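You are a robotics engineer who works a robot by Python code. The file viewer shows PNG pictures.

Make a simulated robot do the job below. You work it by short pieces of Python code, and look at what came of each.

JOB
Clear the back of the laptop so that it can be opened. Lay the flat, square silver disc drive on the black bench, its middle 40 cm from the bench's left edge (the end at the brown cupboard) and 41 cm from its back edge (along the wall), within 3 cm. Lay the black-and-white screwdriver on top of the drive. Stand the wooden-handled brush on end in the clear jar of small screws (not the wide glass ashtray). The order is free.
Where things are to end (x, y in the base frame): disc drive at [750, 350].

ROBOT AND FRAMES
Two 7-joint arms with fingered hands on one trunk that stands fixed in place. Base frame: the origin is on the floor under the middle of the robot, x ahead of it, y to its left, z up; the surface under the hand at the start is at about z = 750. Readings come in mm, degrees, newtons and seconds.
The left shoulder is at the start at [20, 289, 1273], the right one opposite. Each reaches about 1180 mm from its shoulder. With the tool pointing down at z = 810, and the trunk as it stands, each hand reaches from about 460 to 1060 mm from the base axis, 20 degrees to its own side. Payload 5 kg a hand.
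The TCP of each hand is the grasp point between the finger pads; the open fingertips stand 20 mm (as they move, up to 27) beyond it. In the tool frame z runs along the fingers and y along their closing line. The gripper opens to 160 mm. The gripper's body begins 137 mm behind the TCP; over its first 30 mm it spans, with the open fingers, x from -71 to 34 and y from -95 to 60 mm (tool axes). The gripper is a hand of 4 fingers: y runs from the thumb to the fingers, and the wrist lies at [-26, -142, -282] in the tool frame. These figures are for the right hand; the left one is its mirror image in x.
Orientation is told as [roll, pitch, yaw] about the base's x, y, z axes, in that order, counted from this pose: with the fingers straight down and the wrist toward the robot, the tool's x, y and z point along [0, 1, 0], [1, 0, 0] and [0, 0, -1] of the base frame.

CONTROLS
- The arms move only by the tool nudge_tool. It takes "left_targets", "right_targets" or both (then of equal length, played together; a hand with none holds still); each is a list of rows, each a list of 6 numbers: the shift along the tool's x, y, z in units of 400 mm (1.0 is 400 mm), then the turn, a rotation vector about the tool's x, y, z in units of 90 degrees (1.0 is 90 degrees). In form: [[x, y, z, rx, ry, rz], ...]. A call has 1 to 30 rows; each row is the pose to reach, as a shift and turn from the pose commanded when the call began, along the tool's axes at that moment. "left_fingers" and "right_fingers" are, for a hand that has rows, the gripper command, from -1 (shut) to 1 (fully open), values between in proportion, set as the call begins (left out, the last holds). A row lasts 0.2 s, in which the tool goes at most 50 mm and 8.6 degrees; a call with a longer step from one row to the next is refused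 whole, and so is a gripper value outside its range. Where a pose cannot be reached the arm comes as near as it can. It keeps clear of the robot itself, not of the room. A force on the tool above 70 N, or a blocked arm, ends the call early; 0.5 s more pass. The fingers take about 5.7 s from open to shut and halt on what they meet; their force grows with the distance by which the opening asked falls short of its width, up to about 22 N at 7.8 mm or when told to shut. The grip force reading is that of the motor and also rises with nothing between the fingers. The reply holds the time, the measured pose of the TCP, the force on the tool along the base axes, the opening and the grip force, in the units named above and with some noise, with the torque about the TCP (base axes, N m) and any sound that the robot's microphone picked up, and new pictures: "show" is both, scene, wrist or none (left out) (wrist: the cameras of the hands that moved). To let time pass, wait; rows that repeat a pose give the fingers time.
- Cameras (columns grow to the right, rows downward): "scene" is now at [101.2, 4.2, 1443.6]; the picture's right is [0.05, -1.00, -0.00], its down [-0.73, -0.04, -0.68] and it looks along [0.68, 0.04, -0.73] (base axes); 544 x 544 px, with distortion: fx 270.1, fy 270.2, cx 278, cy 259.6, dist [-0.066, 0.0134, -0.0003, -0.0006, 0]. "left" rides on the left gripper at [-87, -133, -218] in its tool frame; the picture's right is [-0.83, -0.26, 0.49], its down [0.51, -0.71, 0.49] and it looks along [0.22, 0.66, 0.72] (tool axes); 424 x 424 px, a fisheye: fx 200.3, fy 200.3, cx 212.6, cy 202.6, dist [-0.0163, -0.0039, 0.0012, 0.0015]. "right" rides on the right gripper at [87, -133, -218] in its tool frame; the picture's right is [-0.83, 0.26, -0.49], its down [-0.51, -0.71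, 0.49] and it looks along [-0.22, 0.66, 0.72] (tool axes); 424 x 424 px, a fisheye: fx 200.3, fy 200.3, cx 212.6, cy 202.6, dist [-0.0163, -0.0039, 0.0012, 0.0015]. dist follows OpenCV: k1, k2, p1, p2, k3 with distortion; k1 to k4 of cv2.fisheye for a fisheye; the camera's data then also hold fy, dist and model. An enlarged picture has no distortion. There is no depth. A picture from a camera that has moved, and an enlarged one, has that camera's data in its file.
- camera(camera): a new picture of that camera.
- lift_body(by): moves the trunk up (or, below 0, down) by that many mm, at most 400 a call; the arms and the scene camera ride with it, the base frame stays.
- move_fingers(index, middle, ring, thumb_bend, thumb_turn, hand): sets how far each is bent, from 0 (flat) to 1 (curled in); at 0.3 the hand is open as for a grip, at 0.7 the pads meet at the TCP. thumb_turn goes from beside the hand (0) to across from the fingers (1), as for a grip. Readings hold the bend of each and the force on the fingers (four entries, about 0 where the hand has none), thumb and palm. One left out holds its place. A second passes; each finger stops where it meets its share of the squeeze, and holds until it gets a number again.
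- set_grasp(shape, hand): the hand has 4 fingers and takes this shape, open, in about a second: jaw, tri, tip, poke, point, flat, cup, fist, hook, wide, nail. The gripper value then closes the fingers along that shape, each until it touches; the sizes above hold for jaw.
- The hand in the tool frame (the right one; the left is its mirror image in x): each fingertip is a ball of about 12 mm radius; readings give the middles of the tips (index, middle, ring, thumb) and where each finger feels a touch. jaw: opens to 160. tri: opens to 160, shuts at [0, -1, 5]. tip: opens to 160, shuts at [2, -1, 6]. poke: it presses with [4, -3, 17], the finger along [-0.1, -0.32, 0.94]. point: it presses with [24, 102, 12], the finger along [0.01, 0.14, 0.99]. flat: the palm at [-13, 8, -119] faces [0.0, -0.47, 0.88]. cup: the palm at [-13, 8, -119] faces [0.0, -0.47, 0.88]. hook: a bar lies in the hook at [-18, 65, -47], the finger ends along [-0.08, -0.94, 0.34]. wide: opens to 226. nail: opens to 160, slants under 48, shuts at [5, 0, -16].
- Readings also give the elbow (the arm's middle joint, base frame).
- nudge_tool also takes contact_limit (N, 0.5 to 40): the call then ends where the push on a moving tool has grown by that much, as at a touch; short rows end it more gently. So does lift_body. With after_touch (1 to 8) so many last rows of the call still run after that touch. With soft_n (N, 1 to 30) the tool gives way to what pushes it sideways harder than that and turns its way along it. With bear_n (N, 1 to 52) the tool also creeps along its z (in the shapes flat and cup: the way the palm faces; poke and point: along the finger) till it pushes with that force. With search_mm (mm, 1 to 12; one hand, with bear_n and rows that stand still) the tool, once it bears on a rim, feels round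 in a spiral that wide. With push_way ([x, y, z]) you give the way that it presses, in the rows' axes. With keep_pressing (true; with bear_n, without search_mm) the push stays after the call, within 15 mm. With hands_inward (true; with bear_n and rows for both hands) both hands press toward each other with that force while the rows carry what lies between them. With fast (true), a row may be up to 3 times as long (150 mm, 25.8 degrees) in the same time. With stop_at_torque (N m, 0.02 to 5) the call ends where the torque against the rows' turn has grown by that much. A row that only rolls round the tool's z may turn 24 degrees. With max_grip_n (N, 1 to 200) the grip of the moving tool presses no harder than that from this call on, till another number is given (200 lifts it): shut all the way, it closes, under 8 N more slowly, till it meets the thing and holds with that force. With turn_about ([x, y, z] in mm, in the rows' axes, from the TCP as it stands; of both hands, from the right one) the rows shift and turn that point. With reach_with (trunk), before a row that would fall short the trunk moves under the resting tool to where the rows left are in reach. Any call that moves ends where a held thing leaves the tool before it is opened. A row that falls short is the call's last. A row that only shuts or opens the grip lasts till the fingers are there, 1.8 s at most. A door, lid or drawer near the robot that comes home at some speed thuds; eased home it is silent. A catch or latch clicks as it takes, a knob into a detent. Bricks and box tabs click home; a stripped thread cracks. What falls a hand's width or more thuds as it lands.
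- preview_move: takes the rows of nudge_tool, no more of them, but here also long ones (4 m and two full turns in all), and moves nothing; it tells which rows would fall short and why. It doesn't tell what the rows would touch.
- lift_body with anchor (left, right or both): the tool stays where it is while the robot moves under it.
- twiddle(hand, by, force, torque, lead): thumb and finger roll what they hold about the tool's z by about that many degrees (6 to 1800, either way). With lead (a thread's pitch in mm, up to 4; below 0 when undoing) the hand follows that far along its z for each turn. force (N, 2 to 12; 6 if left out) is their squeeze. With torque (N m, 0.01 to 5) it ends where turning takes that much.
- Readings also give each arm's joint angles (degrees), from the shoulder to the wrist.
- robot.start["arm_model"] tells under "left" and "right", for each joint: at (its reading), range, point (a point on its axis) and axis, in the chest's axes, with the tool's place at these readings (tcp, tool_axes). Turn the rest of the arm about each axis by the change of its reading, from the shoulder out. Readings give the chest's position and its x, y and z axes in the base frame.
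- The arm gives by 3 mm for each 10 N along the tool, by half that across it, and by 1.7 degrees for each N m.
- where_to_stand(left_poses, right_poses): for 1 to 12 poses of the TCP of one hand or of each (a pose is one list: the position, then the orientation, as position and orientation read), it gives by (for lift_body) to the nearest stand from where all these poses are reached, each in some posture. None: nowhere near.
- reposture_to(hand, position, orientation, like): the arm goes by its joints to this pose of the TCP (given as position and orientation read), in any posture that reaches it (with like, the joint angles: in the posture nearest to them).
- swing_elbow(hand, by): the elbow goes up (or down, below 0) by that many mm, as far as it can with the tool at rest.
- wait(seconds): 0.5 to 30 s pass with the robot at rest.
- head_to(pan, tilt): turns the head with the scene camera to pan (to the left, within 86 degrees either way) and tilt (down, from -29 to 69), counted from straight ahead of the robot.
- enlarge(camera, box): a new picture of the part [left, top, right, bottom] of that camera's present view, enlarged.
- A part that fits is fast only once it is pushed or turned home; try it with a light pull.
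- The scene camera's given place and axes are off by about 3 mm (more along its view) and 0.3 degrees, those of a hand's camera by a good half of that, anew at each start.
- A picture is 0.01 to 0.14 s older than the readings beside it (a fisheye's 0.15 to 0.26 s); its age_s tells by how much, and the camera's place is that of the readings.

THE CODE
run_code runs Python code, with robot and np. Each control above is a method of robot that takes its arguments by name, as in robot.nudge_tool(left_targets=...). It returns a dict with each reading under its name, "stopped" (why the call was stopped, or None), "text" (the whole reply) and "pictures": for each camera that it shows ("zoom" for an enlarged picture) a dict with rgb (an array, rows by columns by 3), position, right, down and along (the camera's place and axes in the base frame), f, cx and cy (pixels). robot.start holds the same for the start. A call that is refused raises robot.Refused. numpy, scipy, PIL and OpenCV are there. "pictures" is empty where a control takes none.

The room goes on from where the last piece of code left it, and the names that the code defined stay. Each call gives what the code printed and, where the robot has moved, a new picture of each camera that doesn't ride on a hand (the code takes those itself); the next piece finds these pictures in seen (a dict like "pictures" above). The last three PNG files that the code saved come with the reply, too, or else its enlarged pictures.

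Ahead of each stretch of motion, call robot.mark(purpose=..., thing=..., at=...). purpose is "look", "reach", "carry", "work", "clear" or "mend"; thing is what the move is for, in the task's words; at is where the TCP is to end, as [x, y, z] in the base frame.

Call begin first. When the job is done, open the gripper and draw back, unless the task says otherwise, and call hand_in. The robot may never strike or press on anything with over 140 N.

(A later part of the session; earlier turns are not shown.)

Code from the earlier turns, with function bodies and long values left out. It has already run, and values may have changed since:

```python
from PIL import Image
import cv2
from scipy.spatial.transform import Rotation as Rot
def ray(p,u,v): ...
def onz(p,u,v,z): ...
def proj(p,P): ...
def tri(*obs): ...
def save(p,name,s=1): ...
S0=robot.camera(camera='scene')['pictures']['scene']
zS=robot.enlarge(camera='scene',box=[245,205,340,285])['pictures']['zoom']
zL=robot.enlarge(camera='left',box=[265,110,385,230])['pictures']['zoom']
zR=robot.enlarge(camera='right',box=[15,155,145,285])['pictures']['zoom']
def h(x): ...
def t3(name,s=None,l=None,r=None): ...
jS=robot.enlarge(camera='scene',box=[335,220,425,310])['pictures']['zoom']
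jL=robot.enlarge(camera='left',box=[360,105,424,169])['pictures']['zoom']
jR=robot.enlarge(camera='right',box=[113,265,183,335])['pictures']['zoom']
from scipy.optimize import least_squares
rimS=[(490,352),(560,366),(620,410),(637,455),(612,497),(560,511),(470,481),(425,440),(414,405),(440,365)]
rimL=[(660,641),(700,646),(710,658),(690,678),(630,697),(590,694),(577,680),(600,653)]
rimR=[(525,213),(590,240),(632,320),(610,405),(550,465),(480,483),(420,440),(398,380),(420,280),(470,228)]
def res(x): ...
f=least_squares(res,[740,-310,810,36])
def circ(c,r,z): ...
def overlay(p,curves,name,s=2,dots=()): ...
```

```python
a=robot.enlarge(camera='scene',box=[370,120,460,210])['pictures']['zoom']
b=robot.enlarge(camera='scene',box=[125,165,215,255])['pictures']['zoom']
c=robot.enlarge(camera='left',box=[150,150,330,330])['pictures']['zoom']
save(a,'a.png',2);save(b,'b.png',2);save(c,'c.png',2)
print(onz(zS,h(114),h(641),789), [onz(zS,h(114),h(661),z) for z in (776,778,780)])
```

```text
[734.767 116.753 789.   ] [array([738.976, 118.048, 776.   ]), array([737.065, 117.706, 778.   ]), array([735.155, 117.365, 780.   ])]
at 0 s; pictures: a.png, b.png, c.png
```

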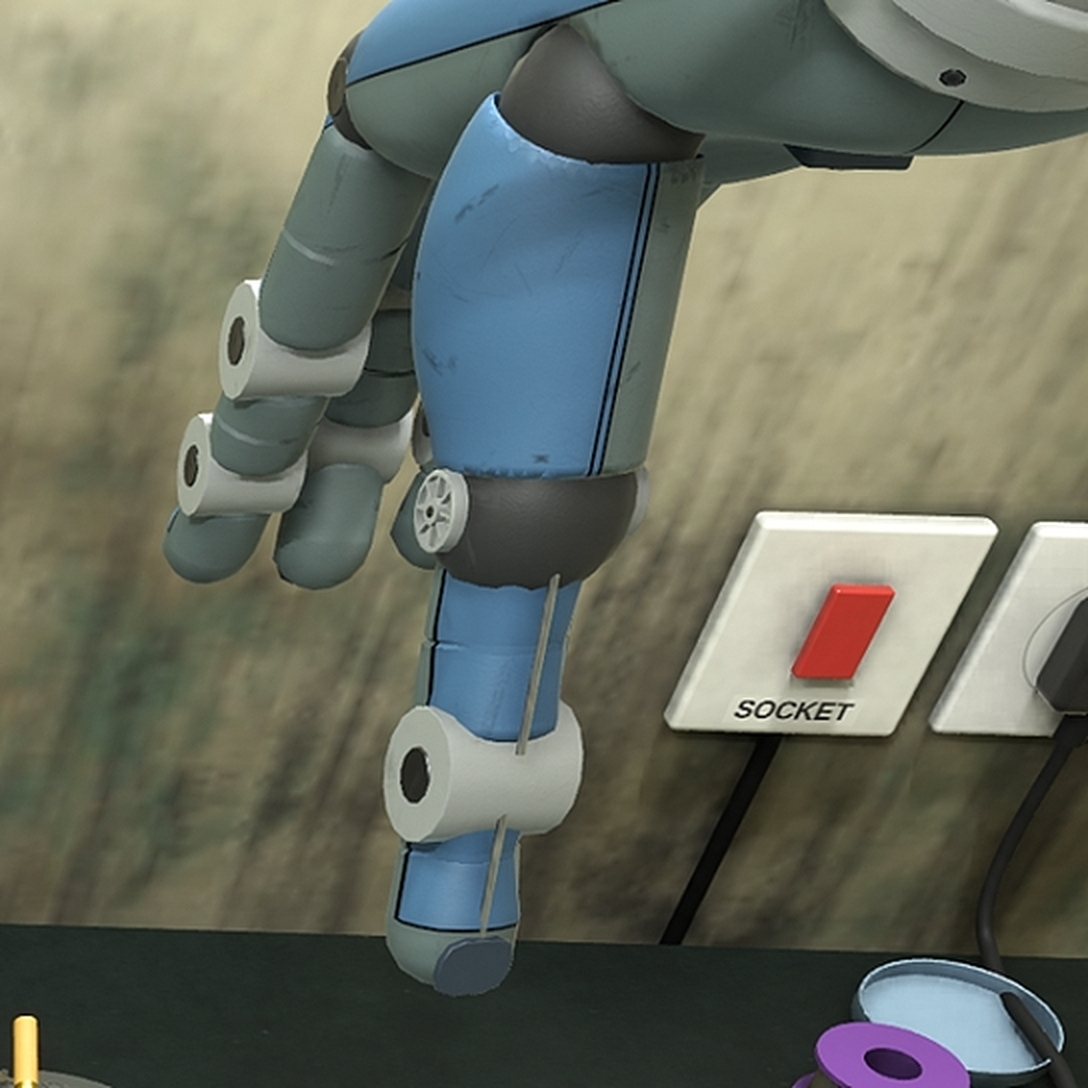

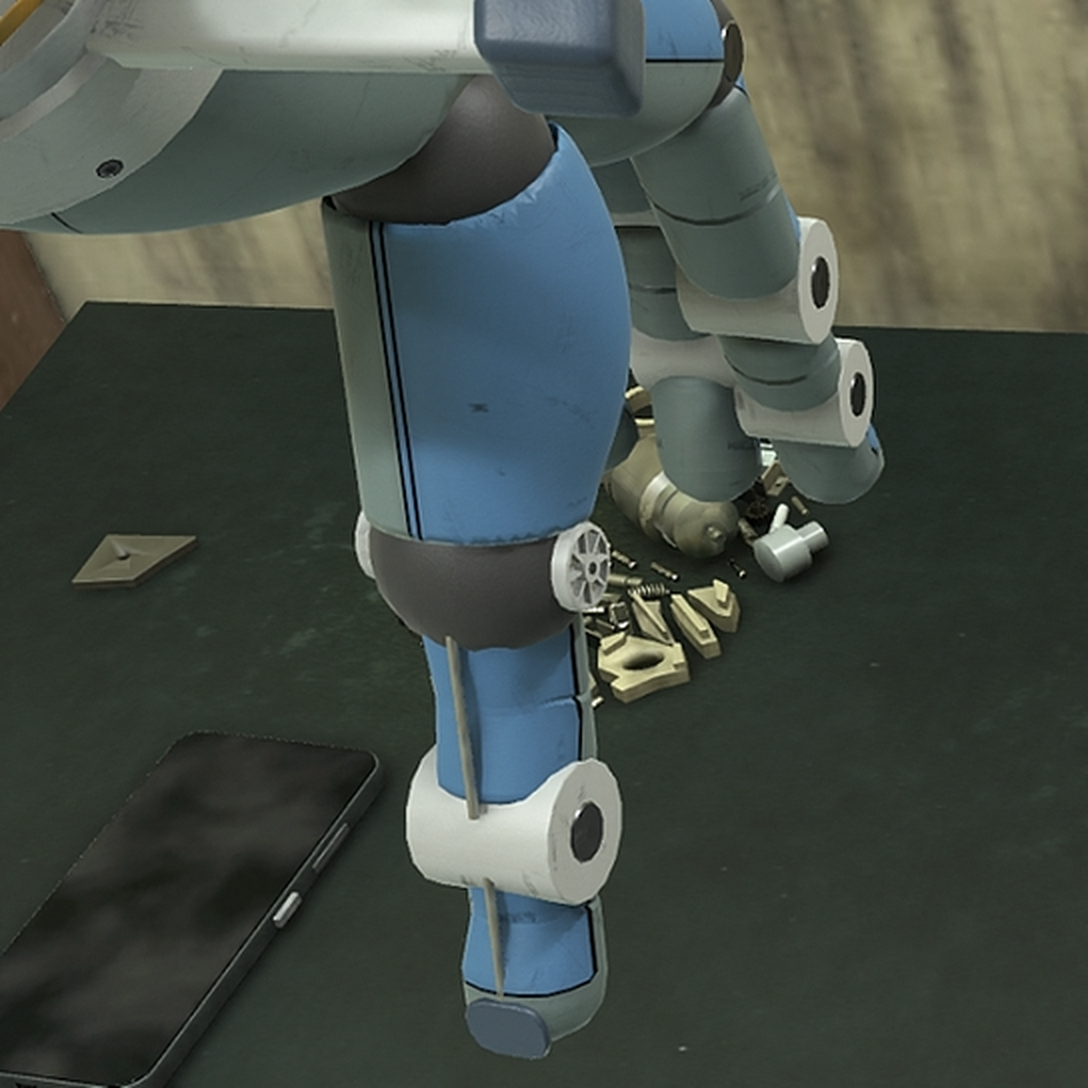

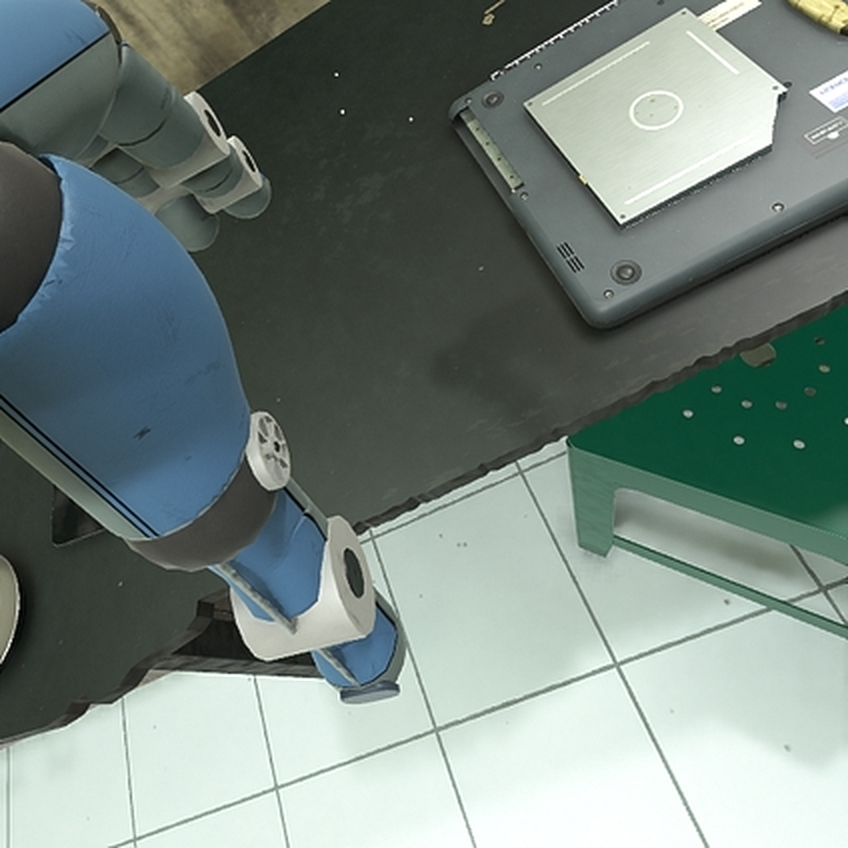

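```python
from scipy.spatial.transform import Slerp
R00=np.array([[0,1,0],[1,0,0],[0,0,-1.]]).T
def rpy2R(o): return Rot.from_euler('xyz',o,degrees=True).as_matrix()@R00
def R2rpy(R): return Rot.from_matrix(R@R00.T).as_euler('xyz',degrees=True)
last=dict(robot.start)
cmd={s:(np.array(last[s+'_position'],float),rpy2R([0,0,0])) for s in ('left','right')}
def meas(s): return np.array(last[s+'_position'],float),rpy2R(last[s+'_orientation'])
def rep(r,s):
    last.update({k:v for k,v in r.items()})
    print('t',r.get('t'),'stopped',r['stopped'])
    for k in ('position','orientation','contact_force','moment','grip_width','finger_force','finger forces','fingertips','joint angles','elbow'):
        if s+'_'+k in r: print('  ',k,r[s+'_'+k])
    for k in r:
        if k not in robot.start: print('  *',k,r[k])
def rows_of(s,poses):
    p0,R0_=cmd[s]
    return [list(map(float,np.r_[R0_.T@(p-p0)/400,Rot.from_matrix(R0_.T@R).as_rotvec(degrees=True)/90])) for p,R in poses]
def path(s,wps,v=38,w=7.5,blend=40,start=None,ease=2.0):
    # smooth path through waypoints (corners rounded), eased at both ends
    pts=[start or cmd[s]]+[(np.array(p,float),R if np.shape(R)==(3,3) else rpy2R(R)) for p,R in wps]
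    P=np.array([p for p,_ in pts]);Q=Rot.from_matrix([R for _,R in pts])
    d=[max(np.linalg.norm(P[i+1]-P[i])/v,np.degrees((Q[i].inv()*Q[i+1]).magnitude())/w,1e-3) for i in range(len(P)-1)]
    T=np.r_[0,np.cumsum(d)];sl=Slerp(T,Q);b=blend/v
    def at(t):
        hw=min(b,t,T[-1]-t);ts=np.clip(t+np.linspace(-hw,hw,21),0,T[-1])
        return np.array([np.interp(ts,T,P[:,k]).mean() for k in range(3)]),sl(ts).mean().as_matrix()
    n=1
    while True:
        k=np.arange(n)+.5;sp=np.minimum(1,np.minimum(k,n-k)/ease)
        if sp.sum()>=T[-1]: break
        n+=1
    ts=np.cumsum(sp)/sp.sum()*T[-1]
    return [at(min(t,T[-1])) for t in ts]
def go(s,poses,fingers=None,**kw):
    a={s+'_targets':rows_of(s,poses)}
    if fingers is not None: a[s+'_fingers']=float(fingers)
    r=robot.nudge_tool(**a,**kw);rep(r,s)
    if r['stopped'] or 'bear_n' in kw: cmd[s]=(meas(s)[0],poses[-1][1] if not r['stopped'] else meas(s)[1])
    else: cmd[s]=poses[-1]
    return r
def prev(s,poses):
    r=robot.preview_move(**{s+'_targets':rows_of(s,poses)});print(len(poses),r['text'])
def op(w): return w/80-1
ps=path('left',[([790,62,890],[0,0,0]),([799,50,835],[0,0,0])])
prev('left',ps)
prev('left',[(np.array(p,float),rpy2R(o)) for p,o in (([799,50,800],[0,0,0]),([750,350,775],[0,0,0]),([790,100,900],[0,0,-45]),([835,-138,800],[0,0,-90]),([790,100,900],[0,0,-70]),([745,350,785],[0,0,-45]))])
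```

```text
12 every row is in reach
left fingertips at the last pose, as now bent (base frame): [[889.0, 39.0, 832.0], [890.0, 69.0, 831.0], [891.0, 98.0, 837.0], [705.0, 50.0, 834.0]]
6 left hand would fall short: row 4, 5 (row 4: the arm is stretched; short by 46.0 mm and 8.0 degrees; another posture of the arm reaches the last pose; with reach_with the robot looks for a place from which the rows are in reach)
left fingertips at the last pose, as now bent (base frame): [[800.0, 278.0, 782.0], [822.0, 299.0, 781.0], [844.0, 319.0, 787.0], [678.0, 416.0, 784.0]]
at 0 s; pictures: scene
```

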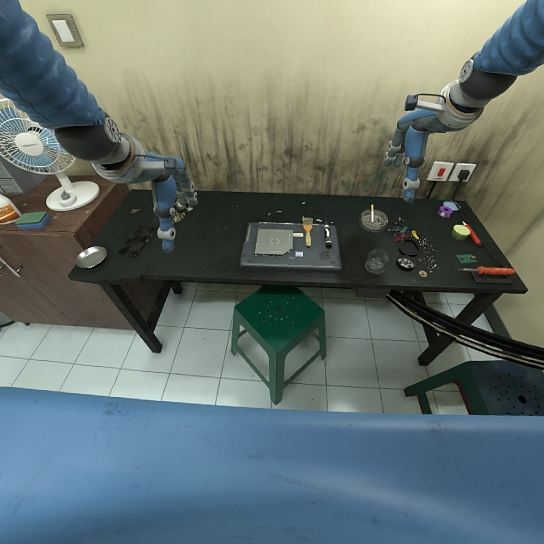

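```python
def pv(s,l):
    try: prev(s,[(np.array(p,float),o if np.shape(o)==(3,3) else rpy2R(o)) for p,o in l])
    except robot.Refused as e: print('refused',e)
pv('left',[([835,-138,800],[0,0,-90])])
pv('left',[([830,-138,785],[0,0,-90])])
print(robot.where_to_stand(left_poses=[[830,-138,785,0,0,-90],[799,50,800,0,0,0],[750,350,770,0,0,0],[745,350,770,0,0,-45]])['text'])
pv('right',[([830,-138,785],[0,0,90])])
pv('right',[([830,-138,785],[0,0,90]),([800,100,880],[0,0,70]),([750,350,770],[0,0,50])])
print(robot.where_to_stand(right_poses=[[830,-138,785,0,0,90],[820,-67,785,0,0,90],[750,350,770,0,0,50]])['text'])
pv('right',[([820,-67,783],[0,0,90])])
```

```text
1 left hand would fall short: row 1 (row 1: the arm is stretched; short by 37.0 mm and 7.0 degrees; no clear posture reaches the last pose from here; it does with the tool turned by [0.0, -30.0, 0.0] degrees about the base axes; with reach_with the robot looks for a place from which the rows are in reach)
left fingertips at the last pose, as now bent (base frame): [[823.0, -229.0, 797.0], [853.0, -230.0, 796.0], [882.0, -231.0, 802.0], [834.0, -45.0, 799.0]]
1 left hand would fall short: row 1 (row 1: the arm is stretched; short by 36.0 mm and 6.0 degrees; no clear posture reaches the last pose from here; it does with the tool turned by [0.0, -30.0, 0.0] degrees about the base axes; with reach_with the robot looks for a place from which the rows are in reach)
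left fingertips at the last pose, as now bent (base frame): [[818.0, -229.0, 782.0], [848.0, -230.0, 781.0], [877.0, -231.0, 787.0], [829.0, -45.0, 784.0]]
by: None
1 every row is in reach
right fingertips at the last pose, as now bent (base frame): [[819.0, -45.0, 782.0], [849.0, -44.0, 781.0], [878.0, -43.0, 787.0], [829.0, -229.0, 784.0]]
3 right hand would fall short: row 3 (row 3: the arm would meet the other arm; short by 25.0 mm and 2.0 degrees; the last pose is in reach with the trunk moved by -200.0 mm; with reach_with the robot looks for a place from which the rows are in reach)
right fingertips at the last pose, as now bent (base frame): [[800.0, 428.0, 767.0], [823.0, 410.0, 766.0], [846.0, 392.0, 772.0], [690.0, 280.0, 769.0]]
by: None
1 every row is in reach
right fingertips at the last pose, as now bent (base frame): [[809.0, 26.0, 780.0], [839.0, 27.0, 779.0], [868.0, 28.0, 785.0], [819.0, -158.0, 782.0]]
at 0 s; pictures: scene
```

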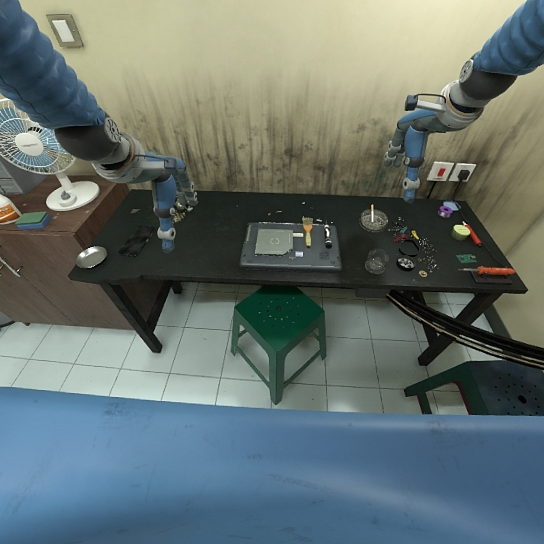

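```python
robot.mark(purpose='reach',thing='disc drive',at=[799,50,802])
r=robot.set_grasp(shape='tri',hand='left');rep(r,'left')
ps=path('left',[([792,60,885],[0,0,0]),([799,50,825],[0,0,0])])
r=go('left',ps,fingers=op(146),show='wrist')
L1=robot.camera(camera='left')['pictures']['left'];save(L1,'L1.png',2)
a=robot.enlarge(camera='scene',box=[230,195,320,285])['pictures']['zoom'];save(a,'a.png',2)
b=robot.enlarge(camera='right',box=[5,150,105,250])['pictures']['zoom'];save(b,'b.png',2)
```

```text
t 0.9 stopped None
   position [632.6, 285.4, 1003.5]
   orientation [0.0, 0.1, 0.0]
   contact_force [-0.6, -0.5, -0.2]
   moment [0.02, -0.03, 0.02]
   grip_width 157.7
   finger_force 0.0
   finger forces [0.1, 0.0, 0.0, 0.0, 0.0, 0.0]
   fingertips [[-15.3, 90.7, 5.9], [14.8, 91.5, 6.5], [44.9, -11.3, -84.1], [-0.2, -93.4, 2.3]]
   joint angles [150.8, 3.6, -1.1, 124.6, 2.1, 11.2, -5.9]
   elbow [268.2, 318.1, 1646.8]
t 4.5 stopped None
   position [799.6, 48.1, 825.8]
   orientation [0.1, 0.2, -0.1]
   contact_force [-0.2, -0.6, -0.6]
   moment [0.03, -0.01, 0.0]
   grip_width 147.4
   finger_force 0.0
   finger forces [0.0, 0.2, 0.1, 0.1, 0.0, 0.0]
   fingertips [[-14.1, 84.8, 6.7], [16.8, 84.9, 5.4], [44.7, -10.9, -87.0], [0.3, -87.4, 5.0]]
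   joint angles [118.8, -21.2, 3.5, 84.7, 68.2, 7.1, -47.6]
   elbow [403.5, 128.1, 1443.5]
  * left joints allow a turn about the tool's z of [100.0, 0.0]
at 4 s; pictures: scene, L1.png, a.png, b.png
```

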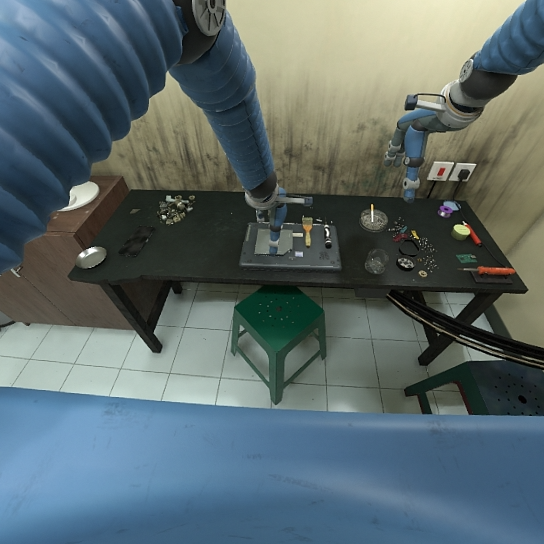

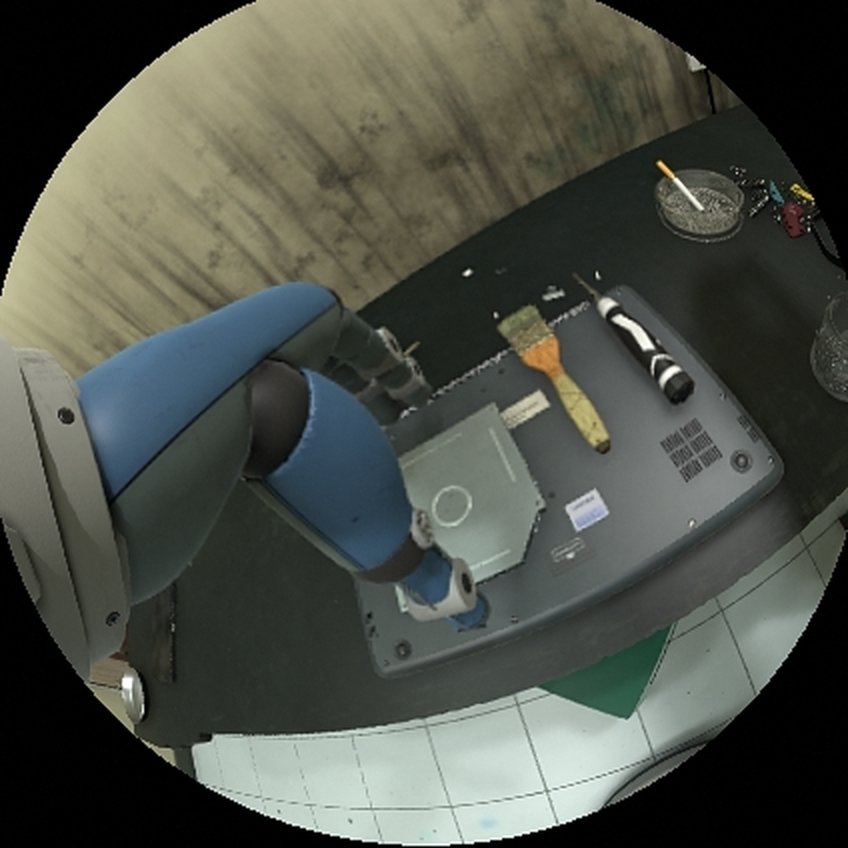

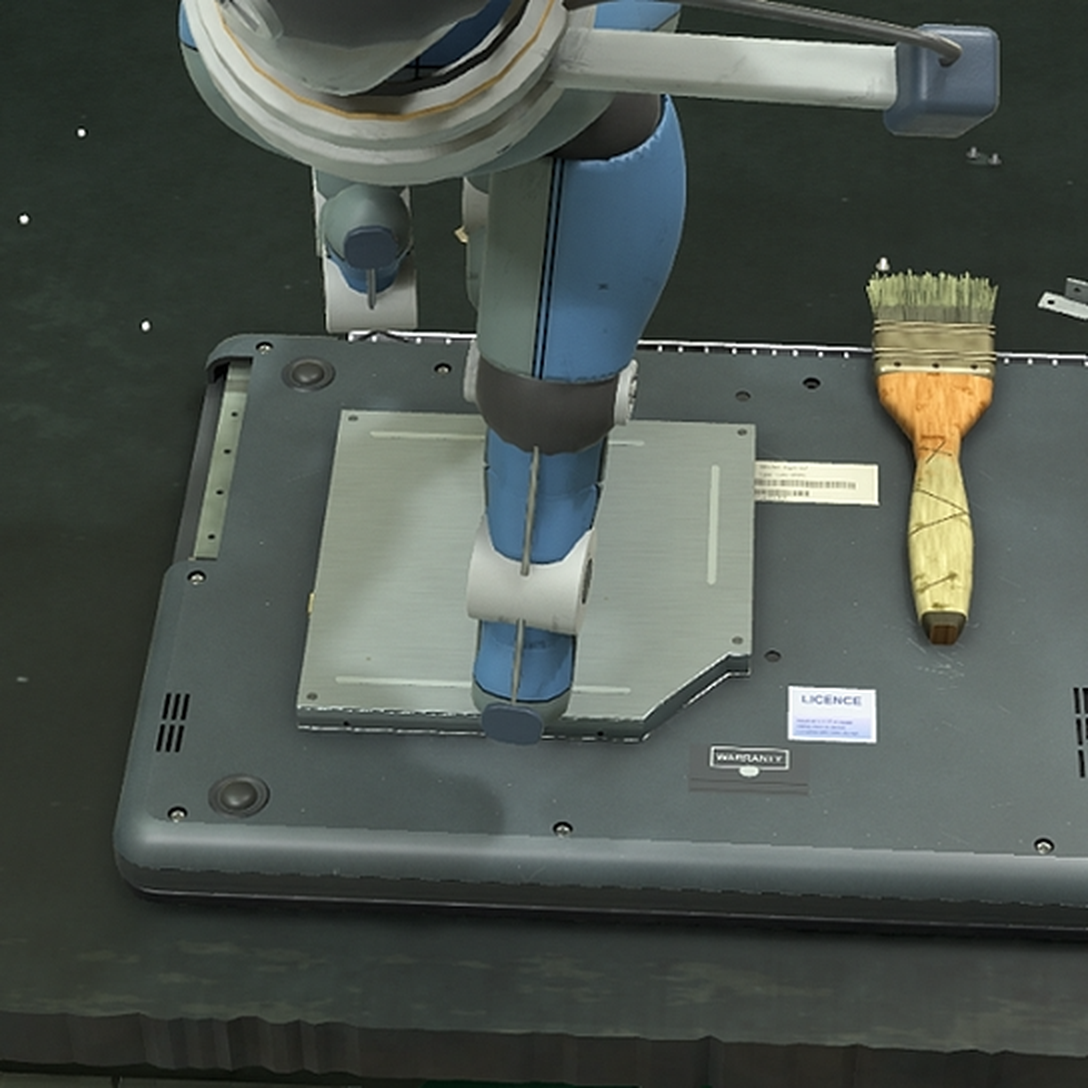

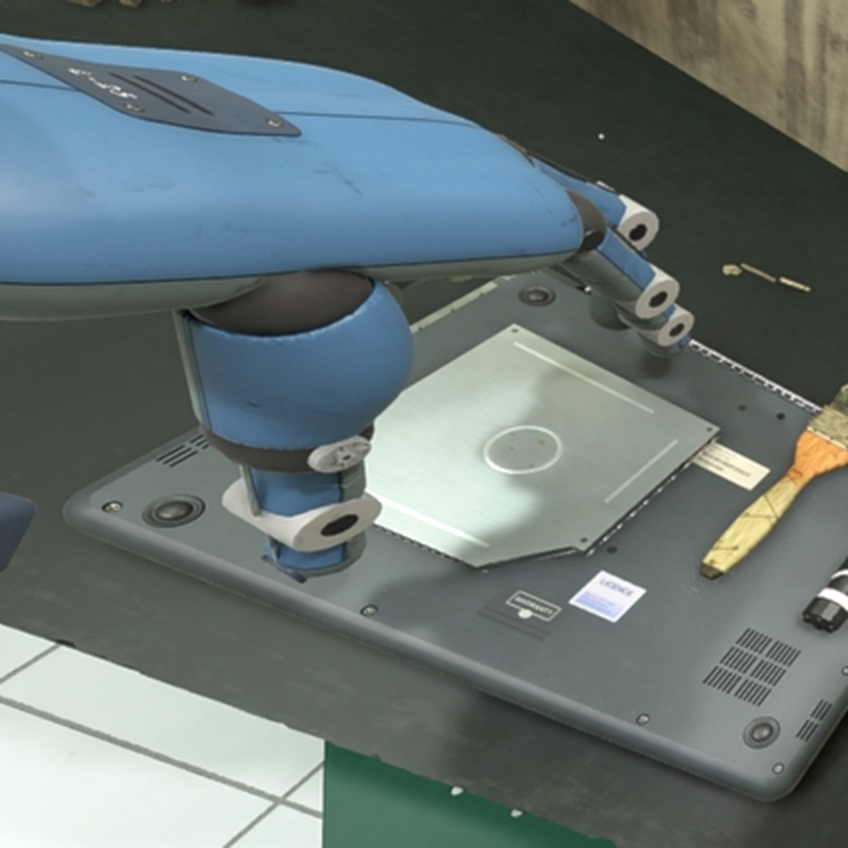

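```python
c1=robot.enlarge(camera='left',box=[185,175,325,315])['pictures']['zoom'];save(c1,'c1.png',2)
c2=robot.enlarge(camera='left',box=[240,120,360,240])['pictures']['zoom'];save(c2,'c2.png',2)
print(last['chest position'],last['chest axes'],last['right_position'])
print(r['text'])
```

```text
[11.8, -0.9, 1272.4] [[1.0, 0.0001, -0.0087], [0.0, 1.0, 0.0017], [0.0087, -0.0017, 1.0]] [787.3, -302.2, 1062.0]
t: 4.5
left_position: [799.6, 48.1, 825.8]
left_orientation: [0.1, 0.2, -0.1]
left_contact_force: [-0.2, -0.6, -0.6]
left_moment: [0.03, -0.01, 0.0]
left_grip_width: 147.4
left_finger_force: 0.0
left_shape: tri
left_bend: [0.33, 0.33, 0.95, 0.33, 0.98]
left_finger forces: [0.0, 0.2, 0.1, 0.1, 0.0, 0.0]
left_fingertips: [[-14.1, 84.8, 6.7], [16.8, 84.9, 5.4], [44.7, -10.9, -87.0], [0.3, -87.4, 5.0]]
left_joint angles: [118.8, -21.2, 3.5, 84.7, 68.2, 7.1, -47.6]
left_elbow: [403.5, 128.1, 1443.5]
right_position: [787.3, -302.2, 1062.0]
right_orientation: [0.0, 0.1, 0.0]
right_contact_force: [0.3, -0.9, 1.1]
right_moment: [-0.03, 0.01, 0.01]
right_grip_width: 159.8
right_finger_force: 0.0
right_shape: jaw
right_bend: [0.3, 0.3, 0.3, 0.3, 0.97]
right_finger forces: [0.0, 0.0, 0.0, 0.0, 0.0, 0.1]
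right_fingertips: [[11.4, 90.6, 5.3], [-18.9, 92.1, 5.5], [-47.9, 93.5, -0.2], [0.4, -93.5, 2.6]]
right_joint angles: [143.5, 3.8, -1.1, 97.5, -0.6, -8.6, -3.4]
right_elbow: [311.4, -321.2, 1610.3]
left joints allow a turn about the tool's z of: [100.0, 0.0]
trunk travel left (down, up): [-275.0, 415.0]
chest position: [11.8, -0.9, 1272.4]
chest axes: [[1.0, 0.0001, -0.0087], [0.0, 1.0, 0.0017], [0.0087, -0.0017, 1.0]]
head pan, tilt: [3.1, 46.6]
at 4 s; pictures: c1.png, c2.png
```

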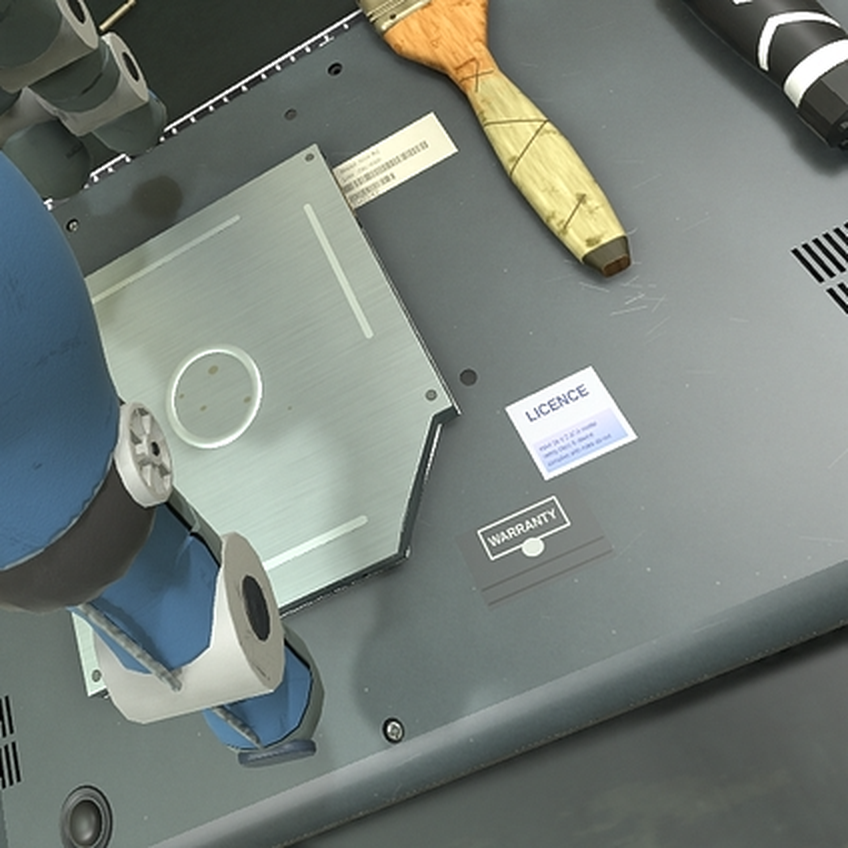

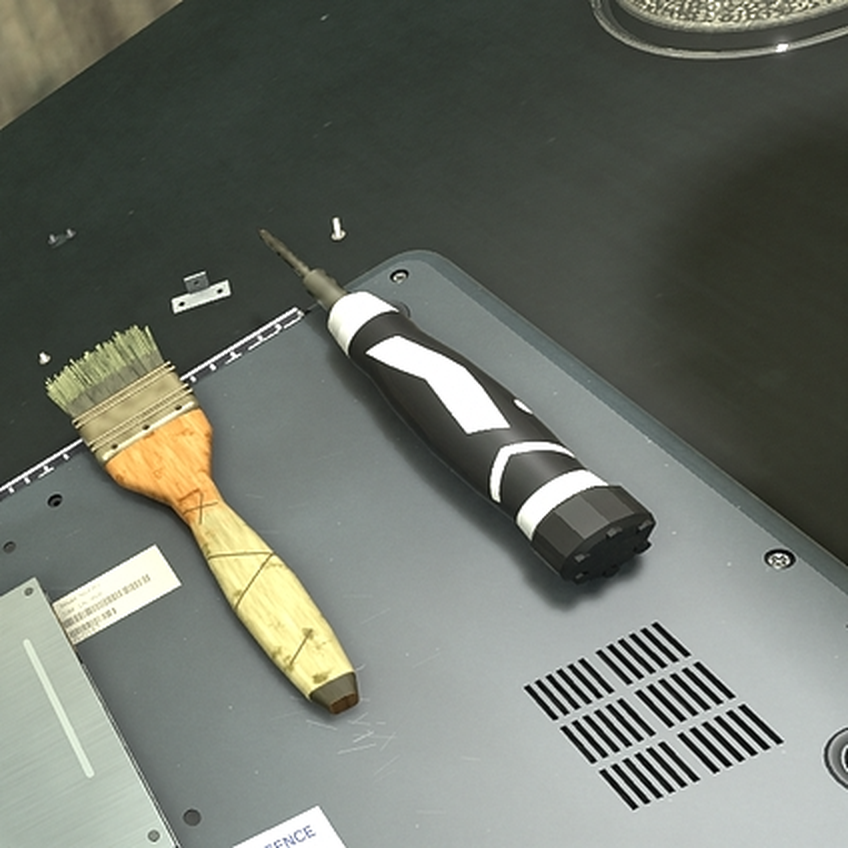

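```python
def T(name,*o):
    X,e=tri(*[(p,h(u),h(v)) for p,u,v in o]);print(name,X,e);return X
T('FL',(c1,96,676),(zL,177,629),(zR,198,350))
T('BR',(c1,309,157),(zL,245,403),(zR,577,311))
T('FR',(c1,431,395),(zL,346,488),(zR,465,410))
T('ring',(c1,215,396),(zL,213,513),(zR,411,329))
T('F1',(c1,393,730),(zL,348,619),(zR,275,471))
T('hole',(c1,335,69),(zL,242,369),(zR,641,299))
T('lic',(c1,637,437),(zL,457,490),(zR,495,482))
T('scrR',(c2,780,559),(zL,646,340),(zR,700,525))
T('scrBR',(c2,400,276),(zL,432,245),(zR,800,373))
T('sdtip',(c2,262,232),(zL,351,231),(zR,800,320))
T('sdend',(c2,612,550),(zL,570,343),(zR,676,484))
T('brend',(c2,345,703),(zL,433,423),(zR,577,437))
T('brferr',(c2,146,427),(zL,297,329),(zR,686,318))
for z in (786,789): print(onz(c1,h(96),h(676),z),onz(c1,h(309),h(157),z))
```

```text
FL [740.8 109.  788.4] [2.7, 0.4, 2.4]
BR [858. -11. 791.] [1.6, 0.9, 1.0]
FR [768.2 -10.2 789.8] [2.1, 0.9, 1.4]
ring [799.   49.2 788.3] [2.9, 0.9, 2.2]
F1 [702.9  36.6 779.6] [2.5, 0.6, 2.0]
hole [894.4 -32.2 780.1] [1.9, 0.8, 1.1]
lic [739.7 -50.1 779.7] [1.5, 0.7, 1.0]
scrR [ 764.4 -167.7  780.1] [0.6, 0.4, 0.5]
scrBR [ 901.4 -164.   779.5] [0.9, 0.6, 0.3]
sdtip [ 940.  -139.7  791.6] [1.1, 0.7, 0.4]
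sdend [ 779.4 -139.8  791. ] [1.2, 0.7, 0.6]
brend [780.8 -69.5 784.4] [1.9, 0.8, 1.2]
brferr [893.5 -69.6 788.3] [2.2, 1.2, 1.4]
[742.35  107.545 786.   ] [861.471 -12.07  786.   ]
[741.486 105.849 789.   ] [859.225 -12.379 789.   ]
at 4 s; pictures: none, as the robot has not moved
```

```python
R_=rpy2R([0,0,0])
ps=[(np.array([799.5,51,z]),R_) for z in (820,815,810,806,803,801,799.5,798,796.5,795,793.5,792)]
r=go('left',ps,contact_limit=3)
b=robot.enlarge(camera='right',box=[5,150,105,250])['pictures']['zoom'];save(b,'b.png',2)
c=robot.enlarge(camera='left',box=[160,160,330,330])['pictures']['zoom'];save(c,'c.png',2)
```

```text
t 7.4 stopped stopped in row 12 (left hand): the force on the tool changed by as much as was asked; the commanded pose now lies on the row's line, as far along as the tool got
   position [801.7, 50.5, 797.9]
   orientation [0.1, 0.1, 0.0]
   contact_force [-0.5, 0.2, 0.3]
   moment [0.01, -0.02, 0.01]
   grip_width 147.4
   finger_force 0.0
   finger forces [0.1, 0.3, 0.0, 0.1, 0.1, 0.0]
   fingertips [[-14.1, 84.8, 6.7], [16.8, 84.9, 5.4], [44.7, -10.9, -87.0], [0.3, -87.4, 5.0]]
   joint angles [113.3, -9.4, 16.7, 83.0, 68.0, 19.9, -61.8]
   elbow [435.0, 209.1, 1416.3]
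  * left joints allow a turn about the tool's z of [100.0, -80.0]
  * stopped in row 12 (left hand) the force on the tool changed by as much as was asked; the commanded pose now lies on the row's line, as far along as the tool got
at 7 s; pictures: scene, b.png, c.png
```

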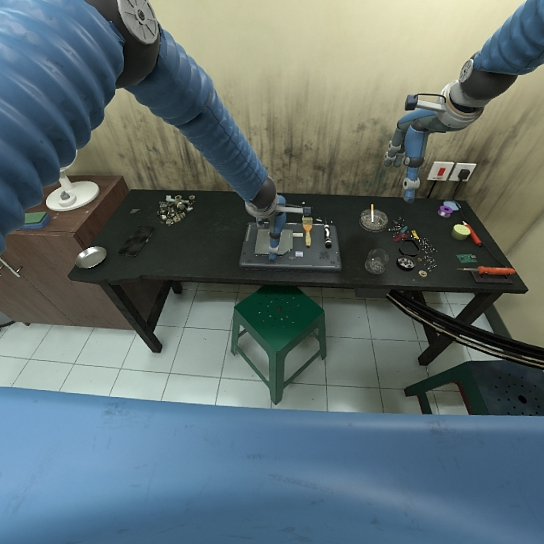

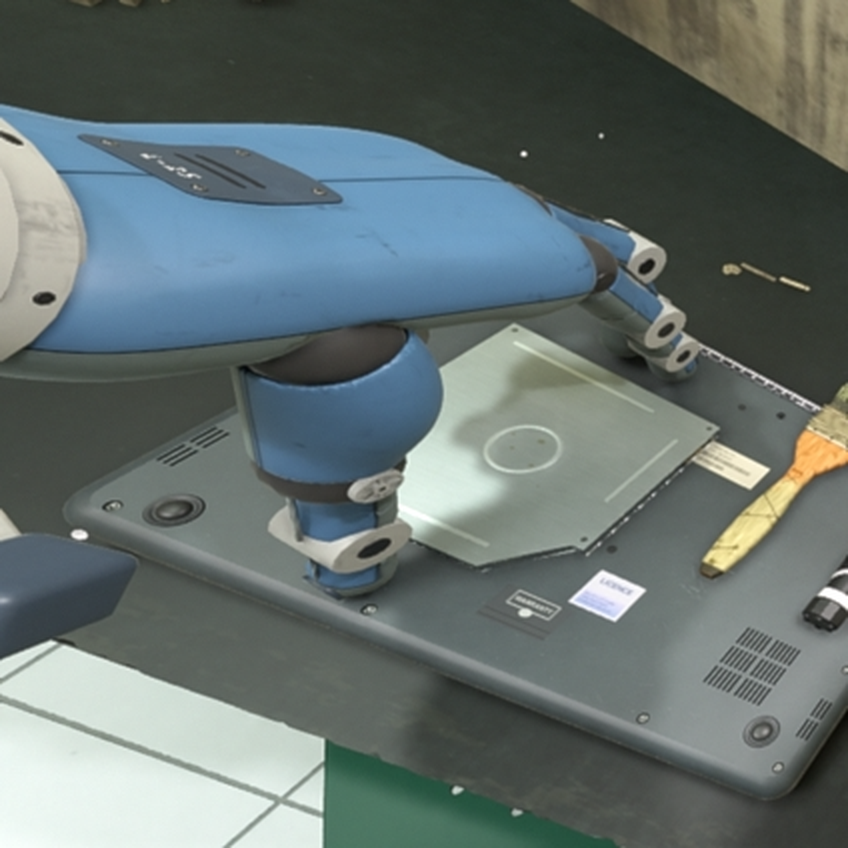

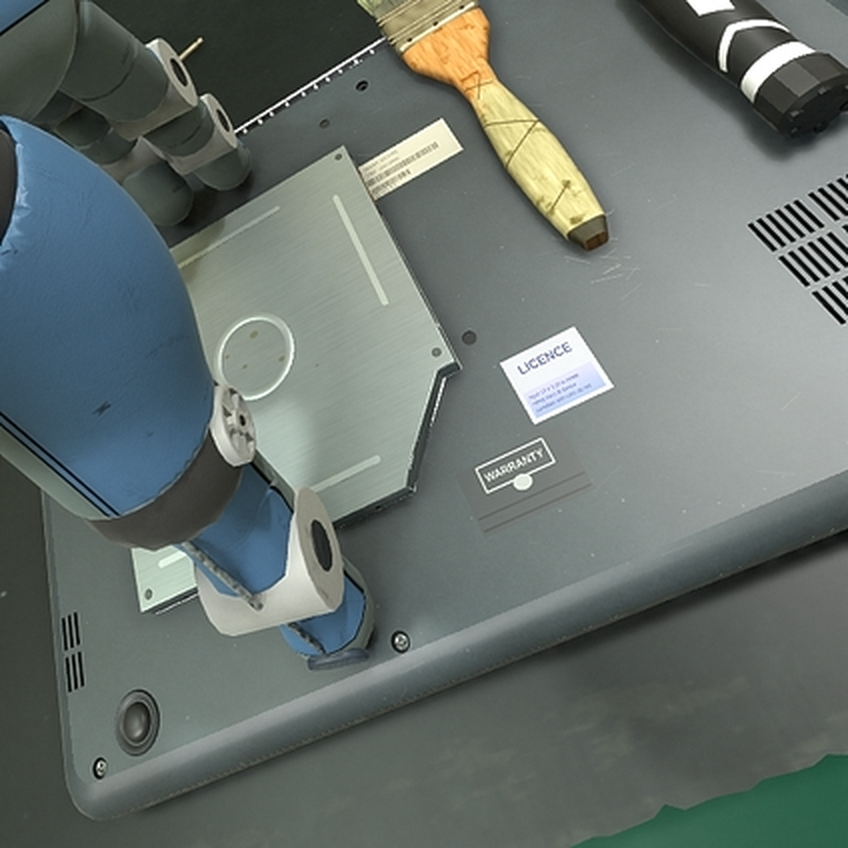

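```python
r=go('left',[cmd['left']]*3,fingers=op(133),bear_n=2)
```

```text
t 9.0 stopped None
   position [802.0, 51.1, 796.3]
   orientation [0.2, -0.3, 0.0]
   contact_force [-0.5, 0.2, 2.3]
   moment [0.06, -0.18, 0.05]
   grip_width 132.0
   finger_force 0.1
   finger forces [0.0, 2.6, 0.0, 0.1, 0.1, 0.0]
   fingertips [[-14.8, 79.0, 6.3], [14.9, 78.5, 6.2], [44.7, -10.9, -87.0], [0.4, -80.6, 5.2]]
   joint angles [113.2, -9.2, 16.9, 83.2, 66.8, 20.4, -60.9]
   elbow [438.7, 206.8, 1415.6]
  * left_mean force [-0.68, -0.22, 1.66]
  * left_touch [None, [20.8, 78.9, 20.8], None, None]
  * right_mean force [-0.11, 0.05, -0.24]
  * left joints allow a turn about the tool's z of [100.0, -80.0]
at 9 s; pictures: scene
```

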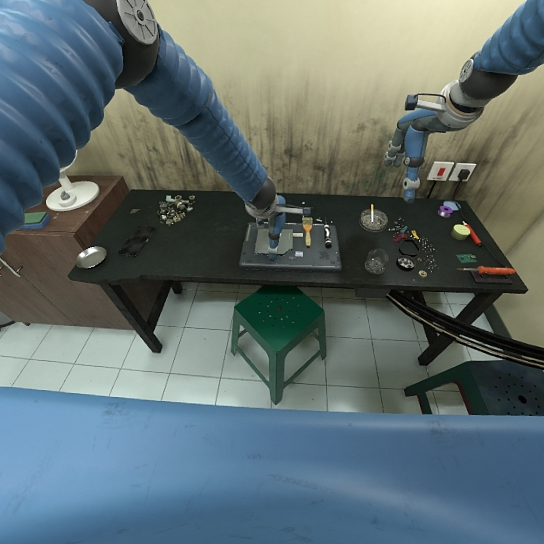

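```python
p,_=cmd['left']
r=go('left',[(p+[-1,0,-0.5],rpy2R([0,-0.4,0]))]*3,bear_n=5)
r=go('left',[cmd['left']]*3,fingers=-1,bear_n=5,max_grip_n=12)
c=robot.enlarge(camera='left',box=[160,160,330,330])['pictures']['zoom'];save(c,'c.png',2)
```

```text
t 9.9 stopped None
   position [800.7, 51.1, 795.6]
   orientation [0.1, -0.8, 0.1]
   contact_force [-0.7, 0.5, 2.8]
   moment [0.05, -0.01, 0.05]
   grip_width 132.5
   finger_force 0.0
   finger forces [0.1, 2.4, 0.1, 0.1, 1.4, 0.0]
   fingertips [[-14.8, 79.0, 6.3], [14.8, 78.5, 5.5], [44.7, -10.9, -87.0], [0.4, -80.6, 5.2]]
   joint angles [113.0, -8.6, 17.7, 83.8, 63.8, 21.7, -58.6]
   elbow [439.8, 211.6, 1414.2]
  * left_mean force [-1.34, 0.26, 3.13]
  * left_touch [None, [21.7, 80.7, 19.8], None, [-5.4, -90.2, 17.4]]
  * right_mean force [0.3, 0.08, 0.32]
  * left joints allow a turn about the tool's z of [100.0, -80.0]
t 11.3 stopped None
   position [800.8, 51.4, 796.1]
   orientation [0.1, -0.7, 0.0]
   contact_force [-2.3, 0.0, 6.2]
   moment [0.13, -0.08, 0.04]
   grip_width 120.3
   finger_force 5.1
   finger forces [1.5, 5.2, 0.1, 0.0, 6.0, 0.0]
   fingertips [[-14.9, 74.3, 5.4], [15.0, 74.1, 6.2], [44.7, -9.8, -92.9], [-0.6, -73.8, 3.3]]
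   joint angles [113.0, -8.8, 17.4, 83.6, 64.8, 21.2, -59.4]
   elbow [439.4, 209.8, 1415.7]
  * left_mean force [-0.61, -0.17, 5.92]
  * left_touch [[-14.7, 64.3, 11.1], [18.5, 70.4, 15.4], None, [-0.6, -67.0, 10.5]]
  * right_mean force [-0.18, 0.36, -0.19]
  * left joints allow a turn about the tool's z of [100.0, -90.0]
at 11 s; pictures: scene, c.png
```

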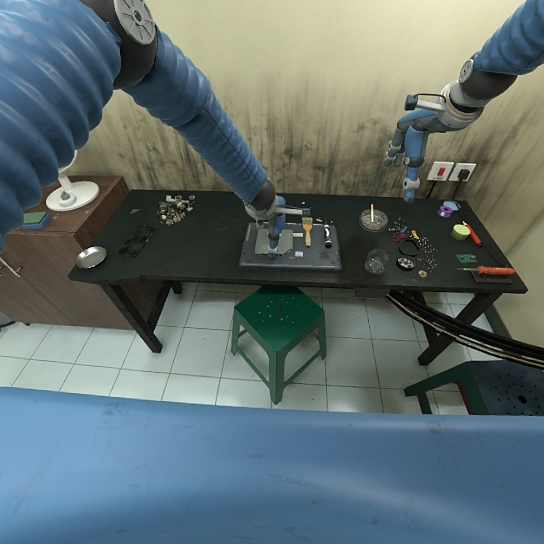

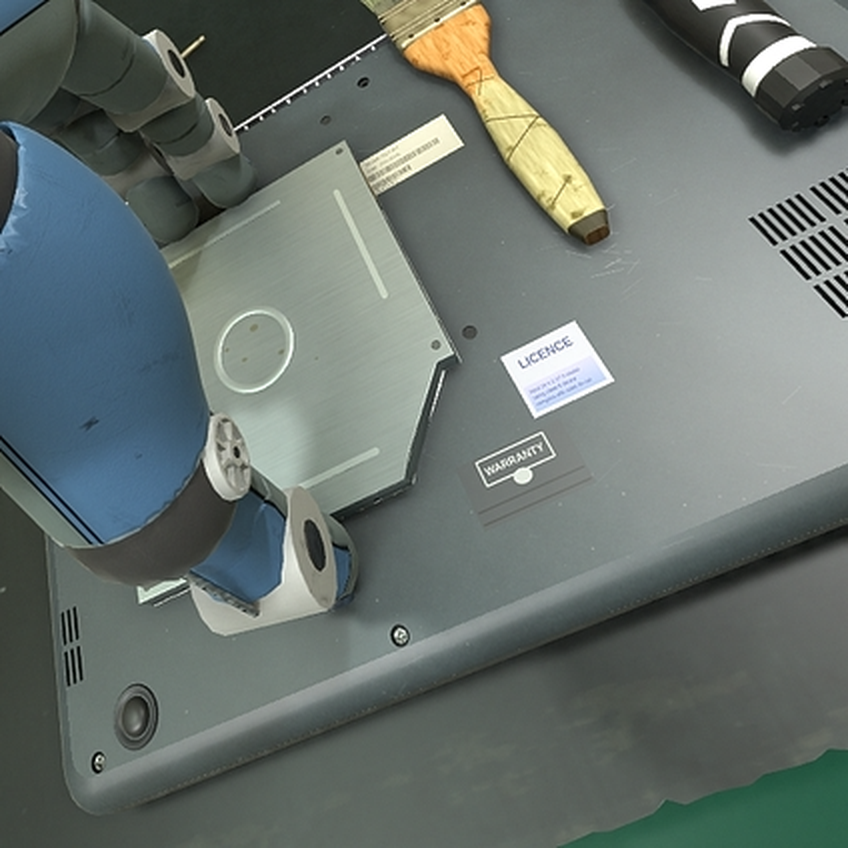

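```python
robot.mark(purpose='carry',thing='disc drive',at=[750,352,770])
p,R_=cmd['left']
r=go('left',[(p+[0,0,d],R_) for d in (0.5,2,4,7,11)])
c=robot.enlarge(camera='left',box=[160,160,330,330])['pictures']['zoom'];save(c,'c.png',2)
a=robot.enlarge(camera='scene',box=[230,195,320,285])['pictures']['zoom'];save(a,'a.png',2)
```

```text
t 13.0 stopped stopped in row 5 (left hand): the held thing left the tool; the commanded pose is now the measured one
   position [799.6, 51.7, 804.8]
   orientation [0.0, -0.5, 0.1]
   contact_force [-0.4, 0.0, 1.0]
   moment [0.01, -0.03, -0.03]
   grip_width 110.1
   finger_force 7.9
   finger forces [0.0, 0.5, 0.1, 0.0, 0.2, 0.0]
   fingertips [[-14.5, 68.2, 6.9], [15.2, 67.2, 5.9], [44.7, -10.2, -95.7], [-0.5, -63.0, 4.8]]
   joint angles [114.3, -8.9, 17.3, 84.4, 66.0, 20.8, -60.0]
   elbow [435.7, 208.4, 1425.8]
  * left_touch [None, [7.5, 65.5, 19.5], None, None]
  * left joints allow a turn about the tool's z of [100.0, -90.0]
  * stopped in row 5 (left hand) the held thing left the tool; the commanded pose is now the measured one
at 13 s; pictures: scene, c.png, a.png
```

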